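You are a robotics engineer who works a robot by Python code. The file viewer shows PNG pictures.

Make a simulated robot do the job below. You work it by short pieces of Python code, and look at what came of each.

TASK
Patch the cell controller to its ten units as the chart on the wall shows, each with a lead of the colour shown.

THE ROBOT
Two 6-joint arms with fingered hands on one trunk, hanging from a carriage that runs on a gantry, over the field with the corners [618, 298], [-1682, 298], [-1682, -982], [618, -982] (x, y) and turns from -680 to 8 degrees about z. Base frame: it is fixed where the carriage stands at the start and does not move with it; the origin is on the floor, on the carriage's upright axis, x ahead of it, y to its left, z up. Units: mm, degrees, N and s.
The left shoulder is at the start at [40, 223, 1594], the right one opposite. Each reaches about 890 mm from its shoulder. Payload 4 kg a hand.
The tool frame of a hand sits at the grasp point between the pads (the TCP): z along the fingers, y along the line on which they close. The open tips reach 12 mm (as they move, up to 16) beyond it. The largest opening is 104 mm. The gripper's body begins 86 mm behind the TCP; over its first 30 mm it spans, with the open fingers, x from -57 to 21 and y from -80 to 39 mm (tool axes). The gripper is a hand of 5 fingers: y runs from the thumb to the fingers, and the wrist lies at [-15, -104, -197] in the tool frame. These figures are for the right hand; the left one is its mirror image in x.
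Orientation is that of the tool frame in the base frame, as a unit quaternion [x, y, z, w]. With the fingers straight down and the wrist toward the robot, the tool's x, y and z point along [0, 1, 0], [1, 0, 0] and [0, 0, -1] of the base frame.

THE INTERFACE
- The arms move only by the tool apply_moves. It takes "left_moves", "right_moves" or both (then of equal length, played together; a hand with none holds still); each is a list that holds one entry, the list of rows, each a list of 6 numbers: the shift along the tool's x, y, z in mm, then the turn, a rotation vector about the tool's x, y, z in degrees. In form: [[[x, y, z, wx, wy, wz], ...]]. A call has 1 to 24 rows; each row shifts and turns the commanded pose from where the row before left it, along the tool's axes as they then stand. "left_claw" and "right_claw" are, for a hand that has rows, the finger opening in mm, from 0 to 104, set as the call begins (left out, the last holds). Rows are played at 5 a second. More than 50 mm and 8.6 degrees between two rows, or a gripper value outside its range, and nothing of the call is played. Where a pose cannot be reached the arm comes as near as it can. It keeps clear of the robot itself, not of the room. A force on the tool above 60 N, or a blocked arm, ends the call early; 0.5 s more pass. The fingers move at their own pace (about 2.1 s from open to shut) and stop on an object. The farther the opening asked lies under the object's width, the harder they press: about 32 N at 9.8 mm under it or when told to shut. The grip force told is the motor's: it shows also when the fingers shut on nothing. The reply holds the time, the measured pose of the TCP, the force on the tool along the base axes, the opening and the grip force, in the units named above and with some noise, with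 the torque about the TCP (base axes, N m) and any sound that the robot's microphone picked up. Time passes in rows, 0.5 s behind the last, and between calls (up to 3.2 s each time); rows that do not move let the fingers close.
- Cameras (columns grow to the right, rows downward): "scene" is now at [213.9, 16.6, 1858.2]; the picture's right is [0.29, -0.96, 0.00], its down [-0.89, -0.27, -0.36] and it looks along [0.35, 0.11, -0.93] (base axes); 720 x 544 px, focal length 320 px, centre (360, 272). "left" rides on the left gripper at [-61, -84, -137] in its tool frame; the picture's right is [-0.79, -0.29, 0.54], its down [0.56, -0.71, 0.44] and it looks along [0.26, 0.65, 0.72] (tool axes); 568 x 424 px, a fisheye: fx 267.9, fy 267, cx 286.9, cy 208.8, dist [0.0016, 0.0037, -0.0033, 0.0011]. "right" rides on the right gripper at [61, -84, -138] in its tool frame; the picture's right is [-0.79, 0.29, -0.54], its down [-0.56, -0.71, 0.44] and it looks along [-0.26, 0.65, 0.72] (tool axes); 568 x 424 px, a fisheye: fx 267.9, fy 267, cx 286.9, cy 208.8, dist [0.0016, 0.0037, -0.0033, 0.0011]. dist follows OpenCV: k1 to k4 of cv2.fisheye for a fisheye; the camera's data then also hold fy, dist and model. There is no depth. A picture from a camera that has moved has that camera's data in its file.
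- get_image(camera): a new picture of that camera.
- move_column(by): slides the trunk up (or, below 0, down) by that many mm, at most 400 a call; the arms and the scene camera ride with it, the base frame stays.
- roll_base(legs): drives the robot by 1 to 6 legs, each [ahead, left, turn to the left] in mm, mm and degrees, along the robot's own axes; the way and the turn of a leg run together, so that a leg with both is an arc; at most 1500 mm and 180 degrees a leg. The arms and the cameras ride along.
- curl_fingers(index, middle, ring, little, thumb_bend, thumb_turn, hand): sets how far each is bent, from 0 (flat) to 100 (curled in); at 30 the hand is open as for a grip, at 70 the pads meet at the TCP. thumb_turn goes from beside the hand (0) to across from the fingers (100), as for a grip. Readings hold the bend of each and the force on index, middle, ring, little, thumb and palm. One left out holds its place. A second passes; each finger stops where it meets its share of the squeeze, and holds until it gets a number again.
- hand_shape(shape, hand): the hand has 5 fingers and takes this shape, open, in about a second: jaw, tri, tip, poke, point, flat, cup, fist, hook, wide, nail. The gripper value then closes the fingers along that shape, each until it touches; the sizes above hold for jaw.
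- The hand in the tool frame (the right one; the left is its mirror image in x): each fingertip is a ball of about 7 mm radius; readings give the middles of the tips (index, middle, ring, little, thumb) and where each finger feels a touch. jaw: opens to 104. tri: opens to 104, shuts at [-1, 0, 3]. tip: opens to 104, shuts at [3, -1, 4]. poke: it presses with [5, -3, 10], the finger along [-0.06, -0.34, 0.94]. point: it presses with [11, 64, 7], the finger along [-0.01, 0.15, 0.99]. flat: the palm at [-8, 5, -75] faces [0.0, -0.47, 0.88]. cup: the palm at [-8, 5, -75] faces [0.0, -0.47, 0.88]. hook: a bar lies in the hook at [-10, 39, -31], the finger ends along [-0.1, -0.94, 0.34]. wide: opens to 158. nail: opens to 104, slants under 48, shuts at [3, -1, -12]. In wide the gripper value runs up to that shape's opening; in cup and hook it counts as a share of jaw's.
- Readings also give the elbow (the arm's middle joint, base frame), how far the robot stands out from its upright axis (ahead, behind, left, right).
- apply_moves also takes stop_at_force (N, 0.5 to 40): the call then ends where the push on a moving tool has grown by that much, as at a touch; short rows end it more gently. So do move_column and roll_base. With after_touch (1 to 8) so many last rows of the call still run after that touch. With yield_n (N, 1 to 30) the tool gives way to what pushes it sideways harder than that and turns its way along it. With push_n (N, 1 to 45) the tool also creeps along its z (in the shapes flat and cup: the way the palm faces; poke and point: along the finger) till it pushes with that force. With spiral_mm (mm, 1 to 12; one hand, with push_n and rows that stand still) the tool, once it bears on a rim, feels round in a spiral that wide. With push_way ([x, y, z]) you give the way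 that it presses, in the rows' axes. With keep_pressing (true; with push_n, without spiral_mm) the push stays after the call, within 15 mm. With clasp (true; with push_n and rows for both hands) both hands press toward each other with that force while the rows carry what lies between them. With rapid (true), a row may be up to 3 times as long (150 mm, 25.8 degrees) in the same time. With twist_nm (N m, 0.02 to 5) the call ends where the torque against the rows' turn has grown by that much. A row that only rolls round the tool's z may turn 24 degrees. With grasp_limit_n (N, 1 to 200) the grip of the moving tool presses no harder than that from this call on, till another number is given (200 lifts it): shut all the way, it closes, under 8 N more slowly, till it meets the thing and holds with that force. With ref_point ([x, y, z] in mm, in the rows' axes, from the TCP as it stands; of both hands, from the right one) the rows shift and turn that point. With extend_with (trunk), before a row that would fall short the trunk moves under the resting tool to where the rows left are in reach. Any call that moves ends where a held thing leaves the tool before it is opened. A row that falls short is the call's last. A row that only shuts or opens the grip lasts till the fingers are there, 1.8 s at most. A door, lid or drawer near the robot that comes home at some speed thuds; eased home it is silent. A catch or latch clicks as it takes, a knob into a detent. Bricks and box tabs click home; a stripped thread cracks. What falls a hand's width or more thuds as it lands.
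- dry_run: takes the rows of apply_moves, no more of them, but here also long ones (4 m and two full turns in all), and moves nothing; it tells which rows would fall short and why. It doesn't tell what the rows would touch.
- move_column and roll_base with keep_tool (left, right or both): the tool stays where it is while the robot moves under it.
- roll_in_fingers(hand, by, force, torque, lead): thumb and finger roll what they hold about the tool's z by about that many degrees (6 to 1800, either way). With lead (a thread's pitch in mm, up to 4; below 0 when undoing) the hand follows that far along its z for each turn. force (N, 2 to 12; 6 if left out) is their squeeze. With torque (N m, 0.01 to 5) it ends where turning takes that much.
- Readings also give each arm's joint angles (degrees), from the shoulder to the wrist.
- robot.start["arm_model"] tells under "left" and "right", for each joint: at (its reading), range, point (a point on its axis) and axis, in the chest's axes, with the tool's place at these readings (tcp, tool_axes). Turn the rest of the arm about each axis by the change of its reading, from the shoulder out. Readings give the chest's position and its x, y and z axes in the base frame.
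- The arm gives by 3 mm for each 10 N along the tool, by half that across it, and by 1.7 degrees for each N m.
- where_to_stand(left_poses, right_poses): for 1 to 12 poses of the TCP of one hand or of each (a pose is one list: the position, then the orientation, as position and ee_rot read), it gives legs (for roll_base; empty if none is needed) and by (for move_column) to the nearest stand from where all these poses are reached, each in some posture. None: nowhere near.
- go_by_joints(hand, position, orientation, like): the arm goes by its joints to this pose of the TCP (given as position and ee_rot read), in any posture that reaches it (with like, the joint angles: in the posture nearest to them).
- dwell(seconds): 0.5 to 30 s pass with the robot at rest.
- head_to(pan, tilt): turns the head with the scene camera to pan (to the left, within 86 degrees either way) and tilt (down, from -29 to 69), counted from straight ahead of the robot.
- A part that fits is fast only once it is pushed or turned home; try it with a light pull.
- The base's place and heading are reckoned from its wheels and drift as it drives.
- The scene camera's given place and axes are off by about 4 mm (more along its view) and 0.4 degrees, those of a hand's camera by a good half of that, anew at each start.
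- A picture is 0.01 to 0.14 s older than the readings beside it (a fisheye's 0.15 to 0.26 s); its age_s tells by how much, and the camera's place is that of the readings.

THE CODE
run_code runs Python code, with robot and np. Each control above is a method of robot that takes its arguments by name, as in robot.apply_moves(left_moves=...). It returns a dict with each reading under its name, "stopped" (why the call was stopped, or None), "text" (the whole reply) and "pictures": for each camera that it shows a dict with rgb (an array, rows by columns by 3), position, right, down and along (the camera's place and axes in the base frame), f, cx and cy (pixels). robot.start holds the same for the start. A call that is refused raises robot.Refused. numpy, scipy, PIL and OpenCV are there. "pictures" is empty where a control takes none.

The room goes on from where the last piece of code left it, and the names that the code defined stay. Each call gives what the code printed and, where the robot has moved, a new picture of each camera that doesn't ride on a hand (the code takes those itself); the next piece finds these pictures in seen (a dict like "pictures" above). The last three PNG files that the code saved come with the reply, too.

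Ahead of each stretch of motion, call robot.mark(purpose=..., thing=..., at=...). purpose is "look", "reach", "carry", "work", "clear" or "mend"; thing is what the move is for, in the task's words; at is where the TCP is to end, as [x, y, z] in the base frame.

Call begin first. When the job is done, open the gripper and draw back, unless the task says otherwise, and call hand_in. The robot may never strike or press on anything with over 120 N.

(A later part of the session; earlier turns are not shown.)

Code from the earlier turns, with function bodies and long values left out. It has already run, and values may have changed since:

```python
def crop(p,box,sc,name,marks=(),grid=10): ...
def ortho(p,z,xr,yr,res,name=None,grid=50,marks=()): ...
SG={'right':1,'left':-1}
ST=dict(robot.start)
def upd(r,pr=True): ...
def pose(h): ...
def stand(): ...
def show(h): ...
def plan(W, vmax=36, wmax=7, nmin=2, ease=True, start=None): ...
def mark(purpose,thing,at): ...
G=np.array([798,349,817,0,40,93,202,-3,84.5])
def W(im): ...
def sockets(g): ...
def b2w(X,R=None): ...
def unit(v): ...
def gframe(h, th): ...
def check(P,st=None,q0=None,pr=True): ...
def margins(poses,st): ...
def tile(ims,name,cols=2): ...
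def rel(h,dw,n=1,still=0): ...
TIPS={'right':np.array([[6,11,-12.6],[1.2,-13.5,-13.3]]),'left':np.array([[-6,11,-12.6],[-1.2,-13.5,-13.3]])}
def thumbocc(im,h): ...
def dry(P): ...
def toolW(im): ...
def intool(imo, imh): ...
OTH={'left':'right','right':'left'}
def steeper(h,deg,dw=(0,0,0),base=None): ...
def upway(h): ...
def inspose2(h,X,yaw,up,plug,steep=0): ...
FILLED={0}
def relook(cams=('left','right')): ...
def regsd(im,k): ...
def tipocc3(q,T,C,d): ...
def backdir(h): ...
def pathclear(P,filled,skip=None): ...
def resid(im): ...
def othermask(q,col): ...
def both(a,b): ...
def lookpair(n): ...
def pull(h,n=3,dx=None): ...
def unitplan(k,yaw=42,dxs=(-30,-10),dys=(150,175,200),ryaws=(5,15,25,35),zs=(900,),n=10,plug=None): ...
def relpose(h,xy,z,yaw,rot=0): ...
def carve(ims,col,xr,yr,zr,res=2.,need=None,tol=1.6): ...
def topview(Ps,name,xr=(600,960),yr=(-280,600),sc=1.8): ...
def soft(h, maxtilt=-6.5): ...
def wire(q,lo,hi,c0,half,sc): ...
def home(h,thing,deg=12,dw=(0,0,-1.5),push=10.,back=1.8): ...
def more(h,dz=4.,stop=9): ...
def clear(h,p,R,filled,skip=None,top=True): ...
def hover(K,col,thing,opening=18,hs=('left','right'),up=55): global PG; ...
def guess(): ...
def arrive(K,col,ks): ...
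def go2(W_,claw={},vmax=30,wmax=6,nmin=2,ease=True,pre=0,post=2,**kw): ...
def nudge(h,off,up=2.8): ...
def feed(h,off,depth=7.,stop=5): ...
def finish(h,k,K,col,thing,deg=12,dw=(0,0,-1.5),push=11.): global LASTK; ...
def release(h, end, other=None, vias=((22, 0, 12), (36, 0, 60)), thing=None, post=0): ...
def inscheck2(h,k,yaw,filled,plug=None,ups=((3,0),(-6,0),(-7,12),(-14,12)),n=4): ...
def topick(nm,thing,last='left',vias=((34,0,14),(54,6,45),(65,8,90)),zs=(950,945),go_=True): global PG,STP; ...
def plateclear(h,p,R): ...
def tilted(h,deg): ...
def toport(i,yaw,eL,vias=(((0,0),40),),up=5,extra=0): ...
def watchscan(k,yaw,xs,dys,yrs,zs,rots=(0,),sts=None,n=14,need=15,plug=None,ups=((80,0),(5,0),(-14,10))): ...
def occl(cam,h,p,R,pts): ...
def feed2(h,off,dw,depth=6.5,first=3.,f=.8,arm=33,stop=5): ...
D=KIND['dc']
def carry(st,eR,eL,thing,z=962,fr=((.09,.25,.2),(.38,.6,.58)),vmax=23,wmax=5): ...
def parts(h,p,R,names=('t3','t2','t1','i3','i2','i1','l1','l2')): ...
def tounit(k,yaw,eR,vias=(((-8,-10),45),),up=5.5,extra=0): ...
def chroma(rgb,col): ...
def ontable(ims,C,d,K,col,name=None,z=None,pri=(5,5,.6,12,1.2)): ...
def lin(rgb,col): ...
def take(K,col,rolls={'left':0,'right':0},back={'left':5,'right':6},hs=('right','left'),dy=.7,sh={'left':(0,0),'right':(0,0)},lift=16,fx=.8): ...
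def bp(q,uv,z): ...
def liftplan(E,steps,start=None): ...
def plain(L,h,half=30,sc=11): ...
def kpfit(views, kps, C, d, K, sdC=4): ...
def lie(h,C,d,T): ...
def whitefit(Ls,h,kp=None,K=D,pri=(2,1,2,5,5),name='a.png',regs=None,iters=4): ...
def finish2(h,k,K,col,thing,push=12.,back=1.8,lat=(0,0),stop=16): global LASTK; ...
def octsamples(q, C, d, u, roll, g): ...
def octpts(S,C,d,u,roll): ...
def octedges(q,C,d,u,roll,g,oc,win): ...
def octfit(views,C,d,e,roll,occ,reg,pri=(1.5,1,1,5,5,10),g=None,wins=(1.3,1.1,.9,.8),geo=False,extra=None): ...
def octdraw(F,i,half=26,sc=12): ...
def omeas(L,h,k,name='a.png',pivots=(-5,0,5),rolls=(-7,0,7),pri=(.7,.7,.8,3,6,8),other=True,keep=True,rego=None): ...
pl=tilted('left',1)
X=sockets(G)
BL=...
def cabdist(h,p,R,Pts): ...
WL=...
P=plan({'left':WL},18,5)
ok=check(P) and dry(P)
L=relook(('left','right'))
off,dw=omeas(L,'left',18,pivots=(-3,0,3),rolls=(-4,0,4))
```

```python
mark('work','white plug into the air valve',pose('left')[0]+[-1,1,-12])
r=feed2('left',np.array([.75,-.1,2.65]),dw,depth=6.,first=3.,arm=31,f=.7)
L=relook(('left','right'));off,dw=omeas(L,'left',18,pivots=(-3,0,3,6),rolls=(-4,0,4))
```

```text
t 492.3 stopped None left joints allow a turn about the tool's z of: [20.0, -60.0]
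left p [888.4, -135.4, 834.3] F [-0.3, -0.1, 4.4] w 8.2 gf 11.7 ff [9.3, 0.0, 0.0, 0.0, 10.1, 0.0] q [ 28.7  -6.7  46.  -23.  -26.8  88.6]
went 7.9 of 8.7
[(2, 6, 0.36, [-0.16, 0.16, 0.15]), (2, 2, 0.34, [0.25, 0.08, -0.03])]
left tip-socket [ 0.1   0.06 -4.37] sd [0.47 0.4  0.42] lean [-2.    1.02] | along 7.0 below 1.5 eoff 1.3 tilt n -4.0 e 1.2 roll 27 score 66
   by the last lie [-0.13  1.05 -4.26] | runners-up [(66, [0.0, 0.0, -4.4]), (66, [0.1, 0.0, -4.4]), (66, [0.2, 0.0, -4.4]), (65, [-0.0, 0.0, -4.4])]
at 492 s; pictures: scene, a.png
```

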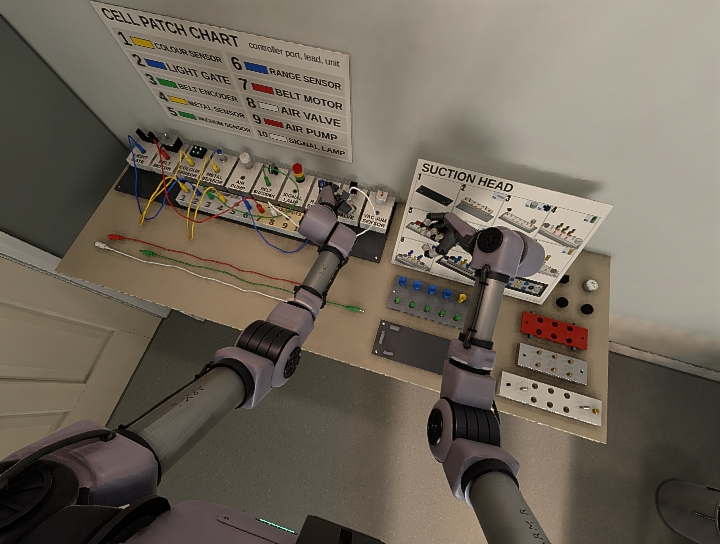

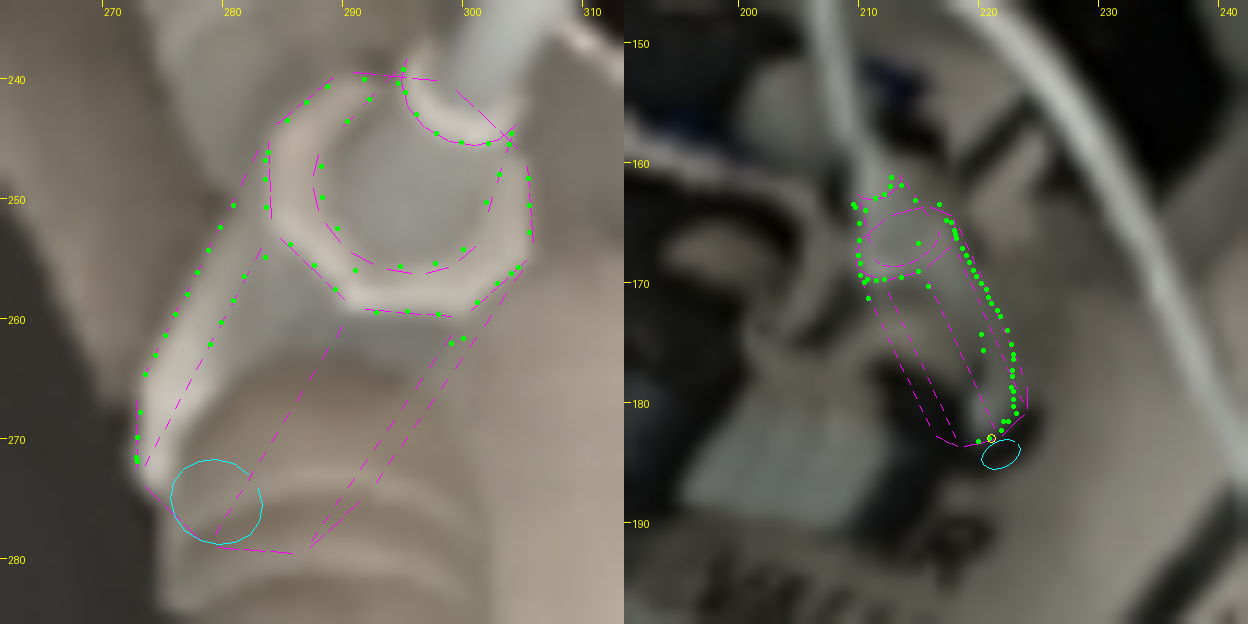

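```python
p,R=steeper('left',7,(-.3,.2,-1));print(clear('left',p+[0,0,-5],R,FILLED)[:3])
sn,L=finish('left',18,D,'w','white plug into the air valve',7,(-.3,.2,-1),11)
print(sn,FILLED)
```

```text
[('units', (5.1, 'l1')), ('orn18', (7.2, 'i2')), ('orn17', (13.6, 'i1'))]
 chk left rows 2 err 0.0 margin 7.3 dq 3 minq6 30 [ 30.75  -7.69  44.01 -28.06 -32.6   88.65]
t 493.1 stopped None left joints allow a turn about the tool's z of: [30.0, -50.0]
left p [890.1, -134.5, 832.7] F [1.3, -2.4, 3.6] w 7.4 gf 20.2 ff [17.7, 0.0, 0.0, 0.0, 18.5, 0.0] q [ 30.7  -7.7  44.2 -27.5 -32.5  88.7]
t 495.0 stopped None left joints allow a turn about the tool's z of: [20.0, -40.0]
left p [890.7, -134.9, 824.9] F [0.0, -2.4, 12.2] w 8.6 gf 19.7 ff [18.7, 0.0, 0.0, 0.0, 20.0, 0.0] q [ 31.5  -7.6  41.1 -29.4 -30.2  91. ]
went 7.8 no snap
t 496.3 stopped None left joints allow a turn about the tool's z of: [20.0, -40.0]
left p [890.3, -136.0, 824.0] F [0.9, 0.3, 12.4] w 8.6 gf 19.7 ff [21.3, 0.0, 0.1, 0.0, 20.8, 0.0] q [ 31.5  -7.7  40.4 -30.4 -29.6  91.9]
[(2, 5, 0.53, [0.47, -0.71, -0.17]), (2, 2, 0.52, [0.32, 0.21, -0.07])]
front face - socket [ 0.02 -0.01 -0.09] lean [-3.38  2.07] rms 1.22 [23, 36]
False {0, 1, 2, 3, 5, 6, 7, 10, 11, 12, 13, 15, 17}
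at 496 s; pictures: scene, a.png
```

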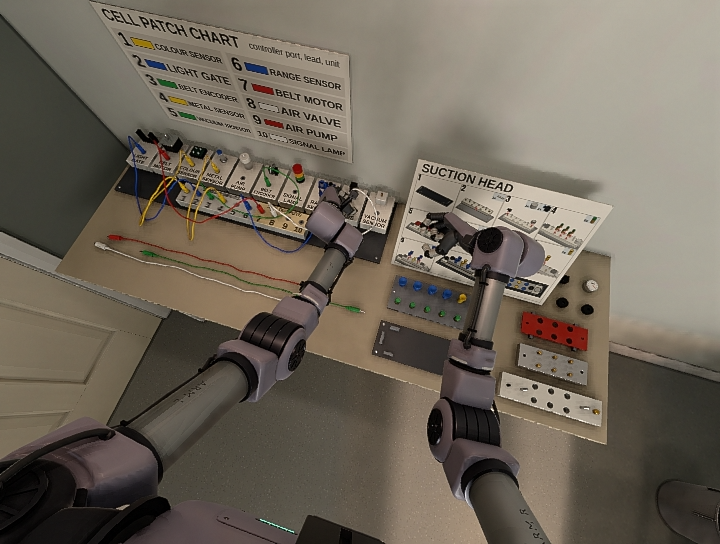

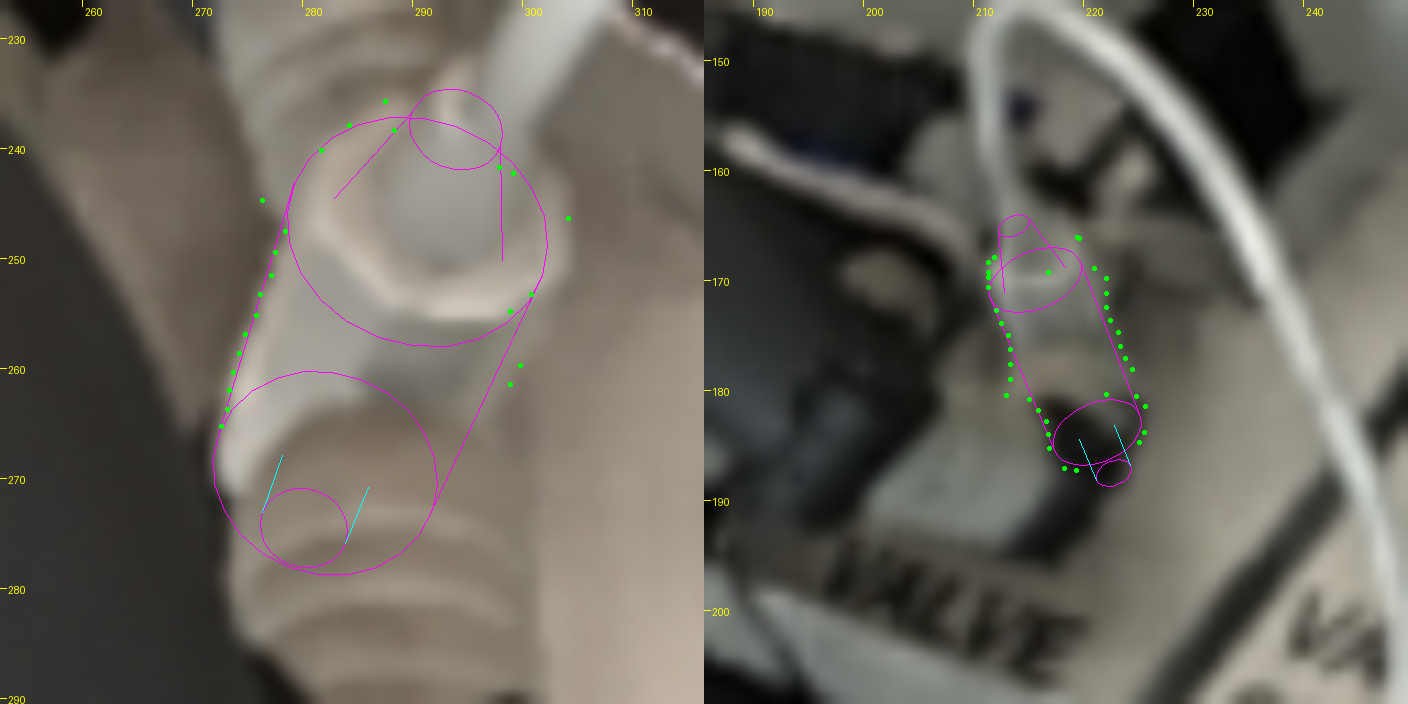

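```python
off,dw=omeas(L,'left',18,pivots=(0,4,8),rolls=(-6,0,6),pri=(2.5,1.2,1.2,6,6,8))
show('left');print(ST['left_touch'],ST['left_ft_torque'],clear('left',*pose('left'),FILLED)[:4])
crop(L['right']['p'],(140,130,260,220),11,'c.png',grid=20)
```

```text
left tip-socket [  2.91   4.69 -13.41] sd [0.61 0.63 0.67] lean [-0.93 10.16] | along 7.5 below 1.7 eoff 1.6 tilt n -3.4 e 8.0 roll 19 score 43
   by the last lie [  0.     0.98 -13.15] | runners-up [(48, [1.2, 3.2, -12.8]), (45, [2.0, 3.8, -13.4]), (44, [1.6, 3.5, -12.8]), (42, [1.9, 3.7, -13.3])]
left p [890.3, -136.0, 824.0] F [0.9, 0.3, 12.4] w 8.6 gf 19.7 ff [21.3, 0.0, 0.1, 0.0, 20.8, 0.0] q [ 31.5  -7.7  40.4 -30.4 -29.6  91.9]
[[-2.6, 5.6, -8.0], None, None, None, [0.7, -6.6, -11.3]] [0.06, 0.06, 0.01] [('units', (0.6, 'l1')), ('orn18', (3.6, 'i2')), ('orn17', (13.3, 'i1')), ('plug17', (17.9, 'm1'))]
at 496 s; pictures: a.png, c.png
```

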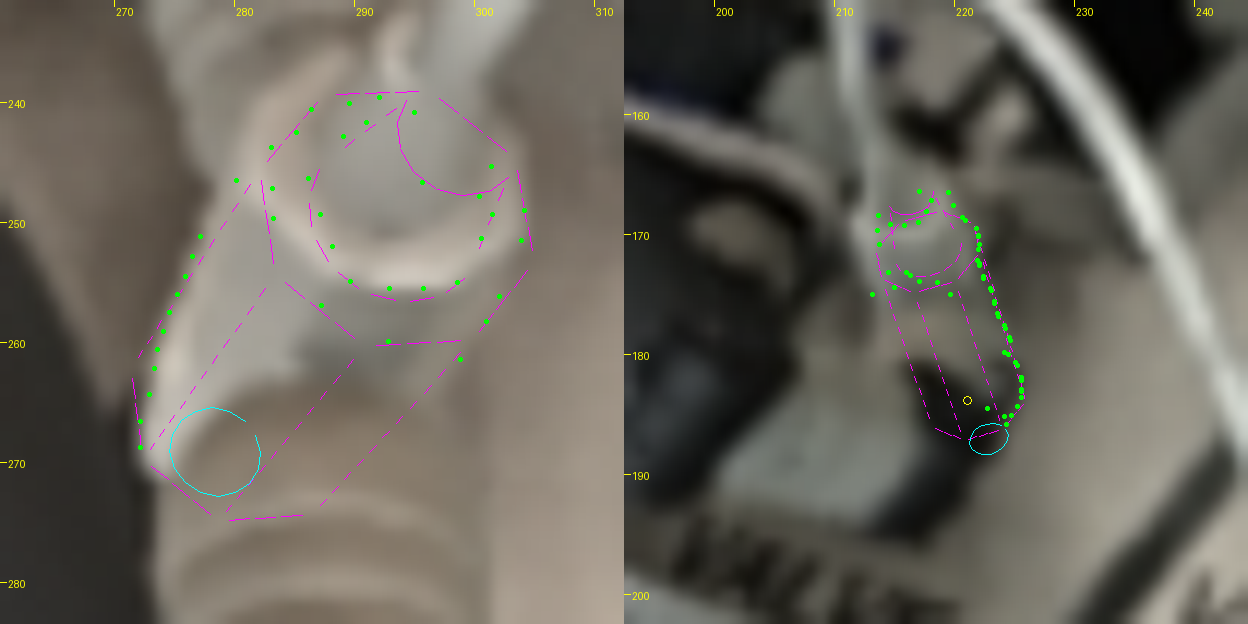

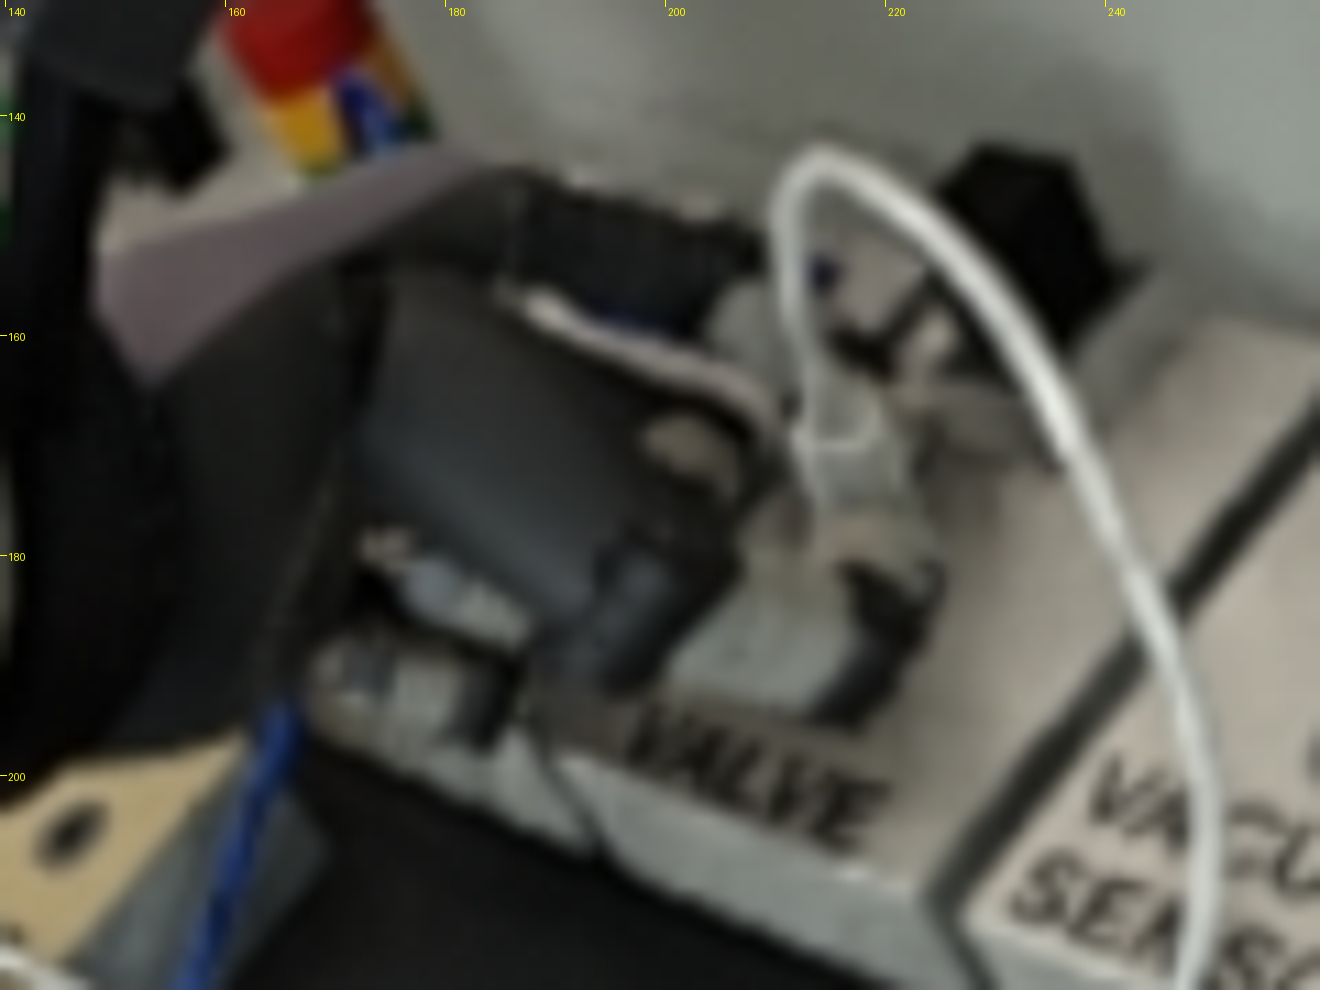

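```python
def oseat(L,h,k,depths=(-5,-7.5,-9.5),leans=((0,0),(-4,0),(0,-4),(-4,-4),(4,0),(0,4),(4,4)),rolls=(20,32),name='a.png',other=True):
    o=OTH[h];p,R=toolW(L[h]);c,a,e=gframe(h,46);T=L[h]['tips'][h][[0,4]];Xs=sockets(G)[k];vo=intool(L[o],L[h]);n=2 if other else 1
    vs=[W(L[h]),W(L[o])][:n];rg=[regsd(L[h],k),regsd(L[o],k)][:n];Fs=[]
    ex=lambda C,d:(C+22*d-Xs)[:2]/.6
    for z in depths:
        for l in leans:
            d=unit([np.tan(np.radians(l[0])),np.tan(np.radians(l[1])),-1]);C=Xs+[0,0,z]-24.5*d;oc=[thumbocc(L[h],h),tipocc3(vo,T,R.T@(C-p),R.T@d)][:n]
            for r0 in rolls: F=octfit(vs,C,d,R@e,np.radians(r0),oc,rg,pri=(2,1.5,1.5,4,4,10),wins=(1.4,.9),extra=ex);F['oc']=oc;Fs.append(F)
    Fs.sort(key=lambda F:-F['score']);B=Fs[0];F=octfit(vs,B['C'],B['d'],R@e,B['roll'],B['oc'],rg,pri=(2,1.5,1.5,4,4,10),wins=(1.1,.8),extra=ex)
    print('front face - socket',F['C']+15*F['d']-Xs,'lean',np.degrees(F['d'][:2]),lie(h,R.T@(F['C']-p),R.T@F['d'],T),'score %.0f'%F['score'],[(round(f['score']),round(float((f['C']+15*f['d']-Xs)[2]),1),np.round(np.degrees(f['d'][:2])).tolist()) for f in Fs[:5]])
    tile([octdraw(F,i) for i in range(n)],name);return F
F=oseat(L,'left',18)
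```

```text
front face - socket [ 0.7  -0.28  3.09] lean [-3.38  3.5 ] along 0.2 below 0.3 eoff -0.1 tilt n -0.3 e 1.6 score 64 [(59, 3.3, [-2.0, 4.0]), (59, 3.4, [-3.0, 4.0]), (56, 2.7, [-4.0, 3.0]), (54, 1.7, [-5.0, -2.0]), (51, 0.7, [-5.0, 2.0])]
at 496 s; pictures: a.png
```

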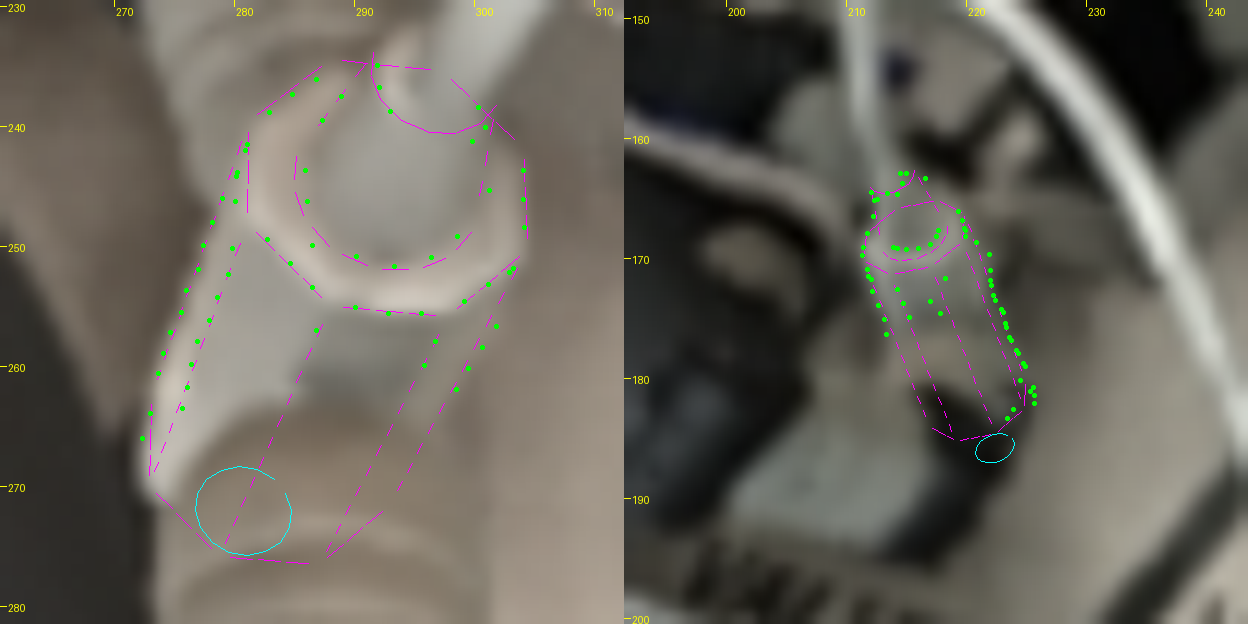

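```python
b=backdir('left');print(b)
p,R=steeper('left',5,2.0*b+[0,0,1.0]);print(clear('left',p+[0,0,-4.5],R,FILLED)[:3])
r=go2({'left':[(p,R)]},wmax=3,ease=False,post=1,claw={'left':0},grasp_limit_n=26);show('left')
L=relook();F=oseat(L,'left',18,depths=(-6.5,),leans=((0,0),(-3,3),(2,-2)),rolls=(26,))
```

```text
[-0.71  0.71  0.  ]
[('units', (2.5, 'l1')), ('orn18', (5.4, 'i2')), ('orn17', (12.4, 'i1'))]
 chk left rows 2 err 0.0 margin 6.1 dq 3 minq6 32 [ 32.46  -8.4   40.3  -32.98 -34.5   90.92]
t 497.2 stopped None left joints allow a turn about the tool's z of: [30.0, -30.0] | heard: snap
left p [889.0, -136.5, 822.6] F [4.2, -3.8, 9.3] w 7.1 gf 26.4 ff [25.4, 0.0, 0.1, 0.0, 25.4, 0.0] q [ 33.2  -8.3  38.3 -33.8 -33.3  91.9]
[(1, 2, 1.14, [-0.02, 0.9, 0.45]), (1, 1, 0.14, [0.13, 0.03, 0.01])]
front face - socket [ 0.79 -0.43  1.52] lean [-3.64  3.93] along -0.5 below -1.2 eoff 2.1 tilt n 4.0 e 1.9 score 49 [(50, 1.8, [-3.0, 4.0]), (29, 3.5, [-0.0, 1.0]), (24, 5.9, [3.0, -1.0])]
at 497 s; pictures: scene, a.png
```

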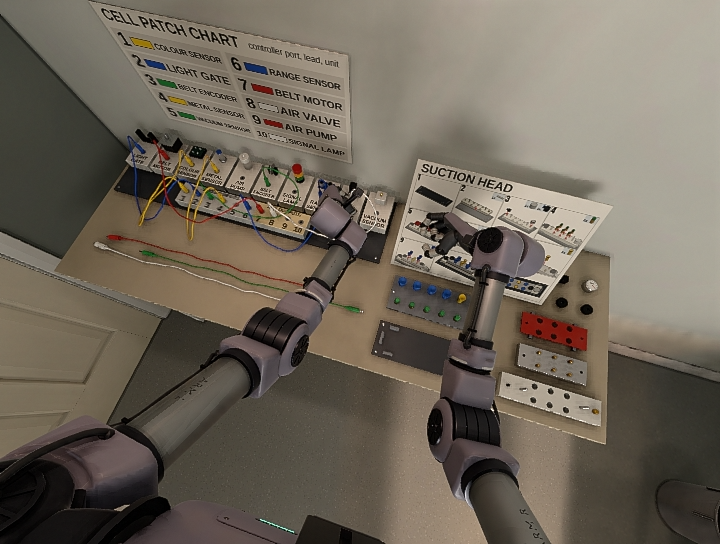

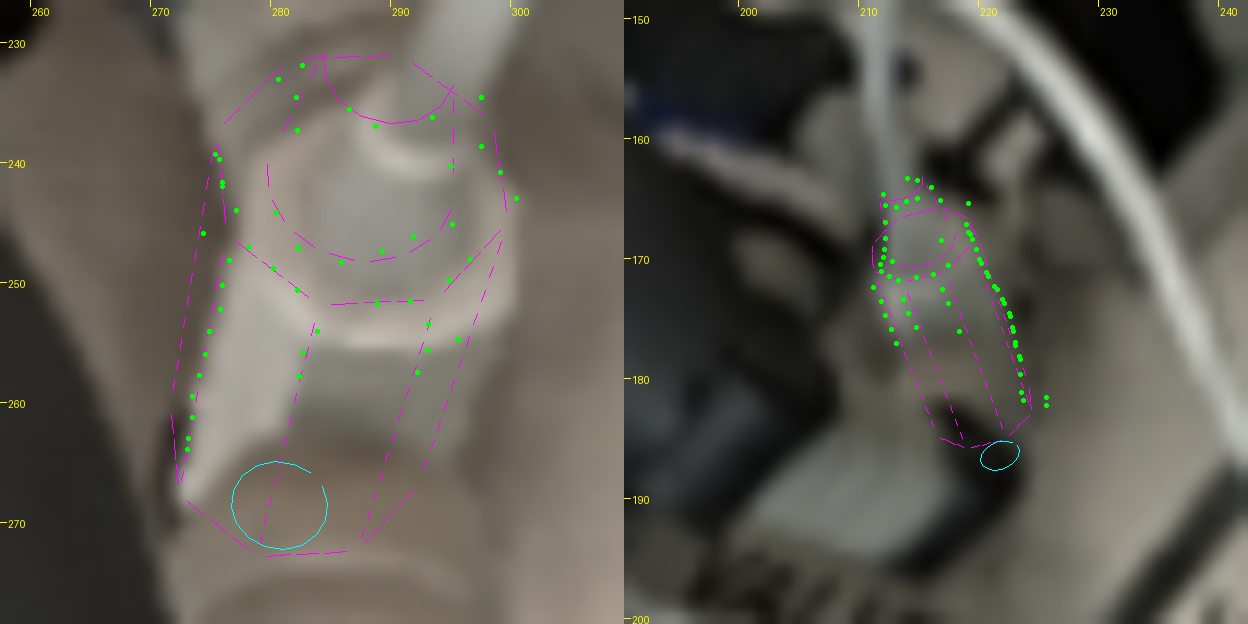

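```python
h='left';z0=pose(h)[0][2];u=pose(h)[1]@gframe(h,46)[2];u[2]=0;u=unit(u)
mark('work','light pull on the white plug in the air valve',pose(h)[0]+[0,0,3])
r=upd(robot.apply_moves(left_moves=[rel(h,np.array([1.1,-1.0,0])+1.0*u,3,3)],push_n=3,push_way=upway(h),grasp_limit_n=13))
show(h);print('rose %.1f'%(pose(h)[0][2]-z0),ST.get('left_mean force'))
L=relook();F=oseat(L,'left',18,depths=(-9.5,-8),leans=((0,0),(3,3),(2,-2),(-2,2)),rolls=(26,))
```

```text
t 498.5 stopped None left joints allow a turn about the tool's z of: [30.0, -40.0]
left p [886.8, -134.8, 824.7] F [2.4, -0.3, -2.0] w 4.1 gf 13.2 ff [15.0, 0.0, 0.0, 0.1, 13.2, 0.1] q [ 32.9  -8.4  40.  -32.6 -34.9  90.4]
rose 2.1 [3.1, -0.35, -3.6]
[(2, 3, 1.0, [0.38, 0.14, 0.24]), (2, 1, 0.35, [-0.04, 0.11, -0.18])]
front face - socket [-0.25 -0.27 -2.05] lean [0.36 1.18] along 4.3 below 0.2 eoff 1.9 tilt n 9.3 e 2.9 score 61 [(60, -1.1, [1.0, 2.0]), (59, -0.1, [1.0, 2.0]), (56, 1.0, [-2.0, 2.0]), (55, 1.0, [-2.0, 2.0]), (54, 1.1, [1.0, 2.0])]
at 499 s; pictures: scene, a.png
```

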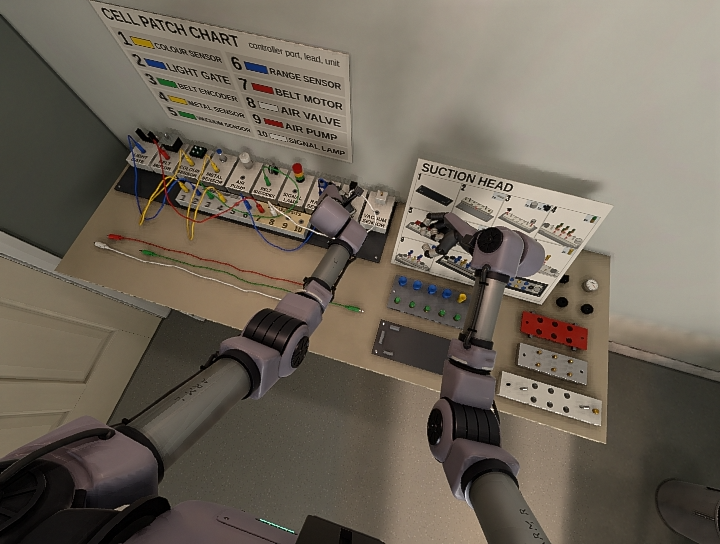

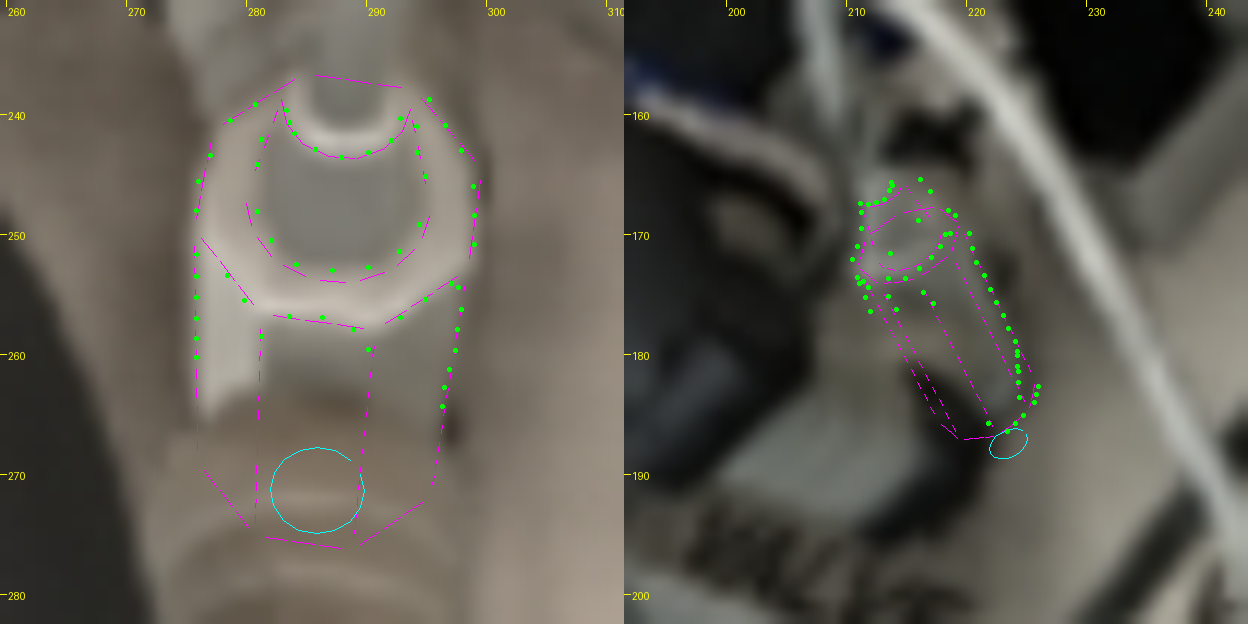

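```python
FILLED.add(18);LASTK=18
topick('R1','white plug in the air valve',go_=False)
p,R=pose('left');b=backdir('left');u=np.cross([0,0,1.],b)*SG['left'];print(b,u)
for v in((14,0,6),(20,-2,10),(24,-4,25),(30,-6,45),(36,-6,90)): print(v,clear('left',p+v[0]*b+v[1]*u+[0,0,v[2]],R,FILLED,18)[:3])
ortho(W(L['scene']),785,(540,780),(-280,580),.55,'a.png',grid=50)
```

```text
pick stand [  84.  188. 1355.    0.] [4.37 2.21 4.78 2.74]
left 0.8 0.4 [748.01 -32.58 950.  ] 3.1609101857555943 ('plug5', (114.5, 'i2'))
right 0.8 0.55 [ 742.07 -583.49  945.  ] 5.497219827112992 ('card', (68.9, 'i1'))
[-0.7   0.72  0.  ] [ 0.72  0.7  -0.  ]
(14, 0, 6) [('units', (13.4, 'l1')), ('orn17', (14.3, 'i1')), ('orn18', (19.3, 'i2'))]
(20, -2, 10) [('plug17', (17.4, 'i1')), ('units', (18.1, 'l1')), ('orn17', (19.2, 'i1'))]
(24, -4, 25) [('plug17', (23.7, 'i1')), ('orn18', (30.0, 'i2')), ('orn17', (32.5, 'i1'))]
(30, -6, 45) [('plug17', (37.8, 'i1')), ('orn18', (41.3, 'i2')), ('orn17', (49.1, 'i2'))]
(36, -6, 90) [('plug17', (73.6, 'i2')), ('orn18', (75.3, 'i2')), ('wall', (85.6, 'i1'))]
Traceback (most recent call last):
  File "code251", line 5, in <module>
    ortho(W(L['scene']),785,(540,780),(-280,580),.55,'a.png',grid=50)
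            ~^^^^^^^^^
KeyError: 'scene'
at 499 s; pictures: none, as the robot has not moved
```

```python
r=topick('R1','white plug in the air valve',vias=((19,-1,8),(28,-5,40),(36,-4,95)))
show('left');show('right')
if not r['stopped']:
    L=hover(D,'r','red lead for port 9',opening=19)
    crop(L['scene']['p'],(240,120,580,340),5,'c.png',grid=20)
```

```text
pick stand [  84.  188. 1355.    0.] [4.37 2.21 4.78 2.74]
left 0.8 0.4 [748.01 -32.58 950.  ] 3.1609101857555943 ('plug5', (114.5, 'i2'))
right 0.8 0.55 [ 742.07 -583.49  945.  ] 5.497219827112992 ('card', (68.9, 'i1'))
 clear left ('units', (10.8, 'l1'), 1)
 clear right ('card', (36.7, 'l1'), 1)
 chk left rows 12 err 0.0 margin 2.7 dq 8 minq6 37 [ 13.14  -7.84  96.8  -31.96 -71.65  38.42]
 chk right rows 12 err 0.0 margin 2.8 dq 6 minq6 81 [ 16.57  -5.92  99.12 -11.   -80.54  -3.1 ]
t 502.4 stopped None left joints allow a turn about the tool's z of: [150.0, -90.0] | right joints allow a turn about the tool's z of: [20.0, -100.0]
left p [748.5, -32.7, 952.6] F [0.4, 0.2, 0.3] w 23.1 gf 0.0 ff [0.0, 0.1, 0.1, 0.0, 0.0, 0.0] q [ 13.5  -7.9  96.8 -32.1 -72.   38.2]
right p [741.7, -583.8, 947.2] F [-0.3, 0.0, -0.3] w 22.9 gf 0.1 ff [0.0, 0.0, 0.0, 0.1, 0.0, 0.0] q [ 16.7  -5.9  99.1 -11.  -80.8  -3.1]
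t 505.8 stopped None 
stand [  78.6   185.5  1354.3     0.84]
[(5, 0, 0.19, [0.0, 0.01, 0.03])]
 chk left rows 11 err 0.0 margin 0.7 dq 6 minq6 47 [  7.21  -8.95  67.87 -75.25 -47.09  32.45]
 chk right rows 11 err 0.0 margin 1.9 dq 9 minq6 49 [ 10.66  -7.87  63.61 -74.95 -48.52  34.5 ]
t 509.3 stopped None left joints allow a turn about the tool's z of: [140.0, -70.0] | right joints allow a turn about the tool's z of: [60.0, -130.0]
[(0, 0, 0.0, [0.0, 0.0, 0.0]), (0, 0, 0.0, [0.0, 0.0, 0.0]), (5, 0, 0.18, [0.01, 0.01, 0.05])]
plug [607.39 495.43 785.73] [-0.12  0.99 -0.05] rms 0.76 [40]
plug [ 631.71 -117.87  786.7 ] [ 0.05 -1.   -0.01] rms 0.72 [41]
at 509 s; pictures: scene, a.png, b.png, c.png
```

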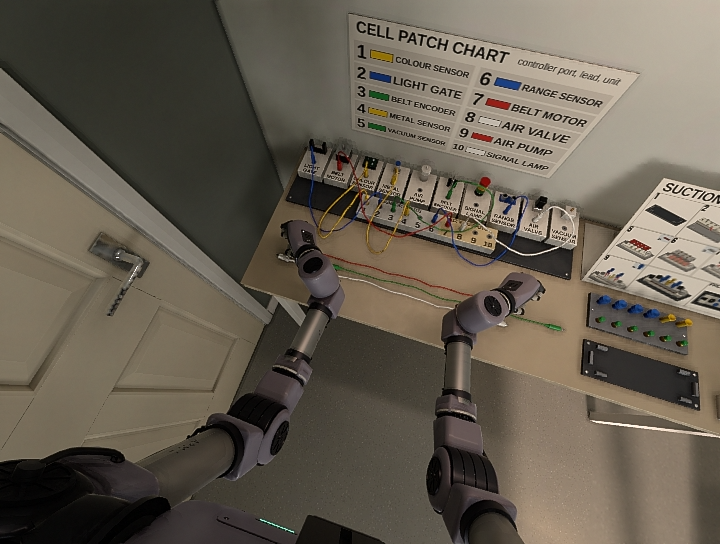

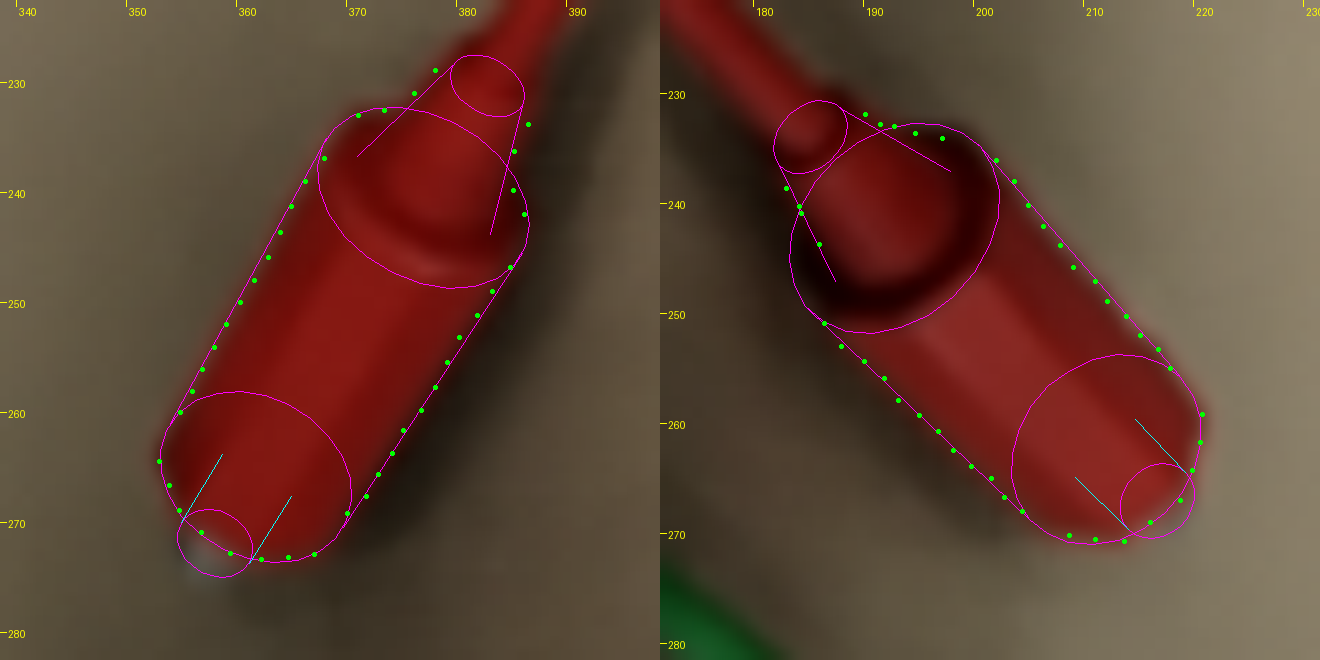

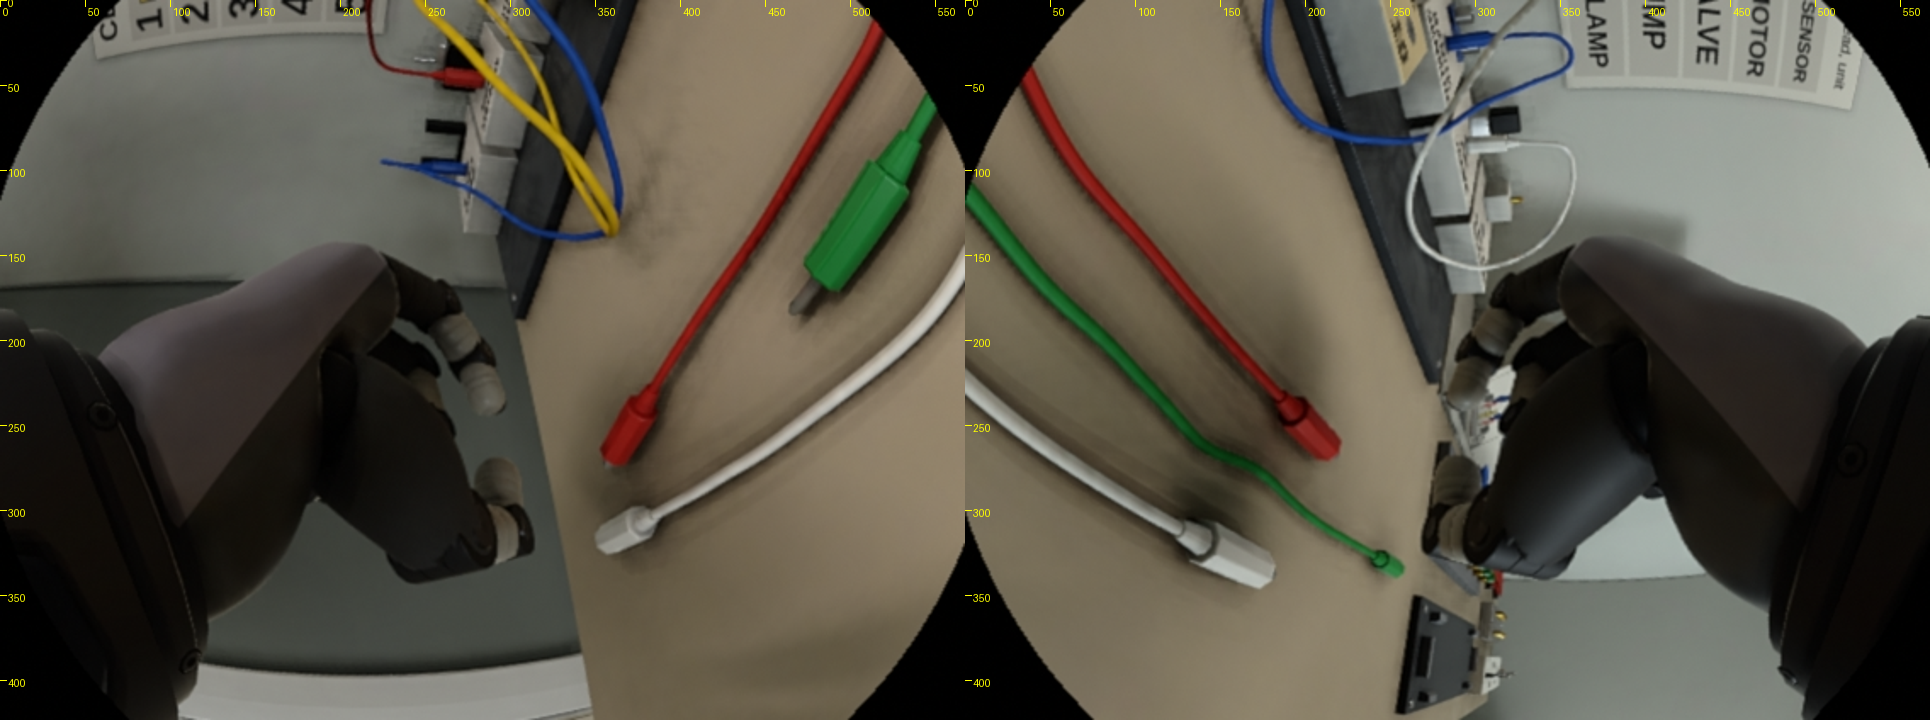

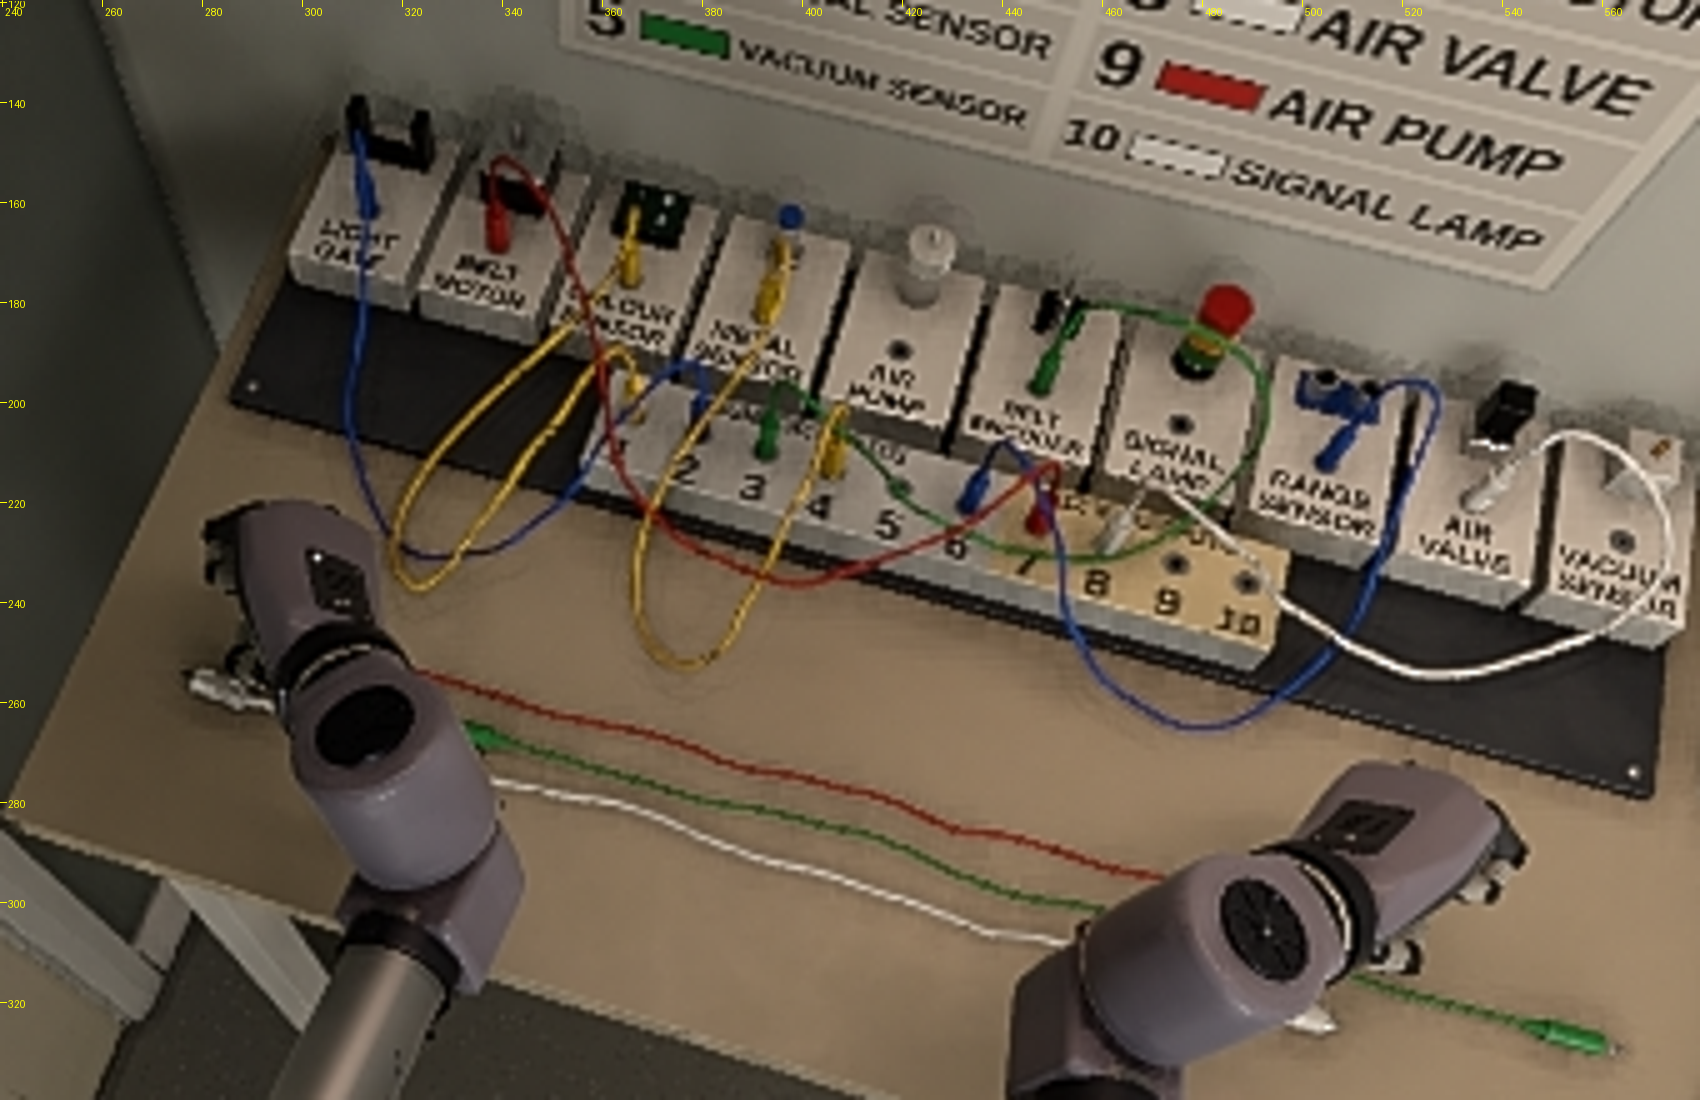

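```python
ok=take(D,'r',rolls={'left':5.5,'right':4.5},back={'left':5,'right':5.5},fx=1.25,sh={'left':(.8,0),'right':(.8,0)});print(ok)
```

```text
chk right rows 5 err 0.0 margin 3.2 dq 4 minq6 44 [ 13.38  -6.49  51.52 -78.03 -44.24  39.45]
 chk left rows 5 err 0.0 margin 1.3 dq 6 minq6 50 [ 16.15  -8.82  47.52 -78.35 -54.55  44.38]
t 511.8 stopped None left joints allow a turn about the tool's z of: [110.0, -30.0] | right joints allow a turn about the tool's z of: [40.0, -110.0]
right p [631.6, -123.1, 786.5] F [0.6, -0.1, 0.1] w 19.4 gf 0.1 ff [0.0, 0.1, 0.1, 0.0, 0.0, 0.0] q [ 13.7  -6.5  50.9 -78.5 -44.4  40.3]
[[ 650.33 -111.06  790.99]
 [ 615.   -113.71  793.45]]
left p [605.0, 503.7, 785.7] F [-0.4, 0.6, 0.7] w 16.9 gf 0.1 ff [0.1, 0.0, 0.0, 0.0, 0.1, 0.1] q [ 15.8  -8.6  48.  -78.1 -54.2  44.3]
[[624.09 494.05 790.1 ]
 [591.47 489.36 792.75]]
right pressed tips z [787.19 788.65] F [-1.5, -0.3, 6.0] ff [5.8, 0.0, 0.0, 0.0, 0.0, 0.1] contact at [ 644.2  -104.87] None
right shut tips z [787.41 791.96] w 10.8 ff [8.8, 0.0, 0.1, 0.0, 3.3, 0.0] None
left pressed tips z [787.17 791.31] F [-0.5, 0.8, 4.9] ff [4.8, 0.0, 0.0, 0.1, 0.0, 0.0] contact at [618.7  497.68] None
left shut tips z [785.46 790.34] w 9.3 ff [9.4, 0.1, 0.0, 0.1, 4.4, 0.0] None
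t 521.1 stopped None left joints allow a turn about the tool's z of: [110.0, -40.0] | right joints allow a turn about the tool's z of: [40.0, -110.0]
left p [606.2, 498.0, 796.2] F [0.1, -0.5, 0.6] w 8.2 gf 5.4 ff [4.9, 0.0, 0.0, 0.1, 4.8, 0.0] q [ 15.1  -9.4  51.  -77.2 -55.   41.6]
 inhand C [-2.75 -1.72 -8.44] d [0.66 0.16 0.73] along 3.6 below tips 2.3 e off -0.2 tilt n 1.1 e 2.9
right p [634.1, -121.9, 795.2] F [0.2, 0.4, 0.1] w 8.5 gf 5.2 ff [4.5, 0.0, 0.0, 0.0, 4.4, 0.0] q [ 13.3  -7.1  53.4 -76.8 -45.3  37.1]
 inhand C [ 0.79 -0.73 -7.23] d [-0.7   0.04  0.72] along 6.7 below tips 1.5 e off 1.1 tilt n 0.1 e -4.5
right [[5.8, 6.4, -11.9], None, None, None, [2.5, -6.5, -12.3]] [[7.7, 9.7, -13.2], [0.8, -13.4, -13.0]]
left [[-5.2, 5.6, -10.8], None, None, None, [-2.2, -7.0, -13.1]] [[-7.1, 9.6, -11.7], [0.1, -13.0, -13.6]]
True
at 521 s; pictures: scene, a.png
```

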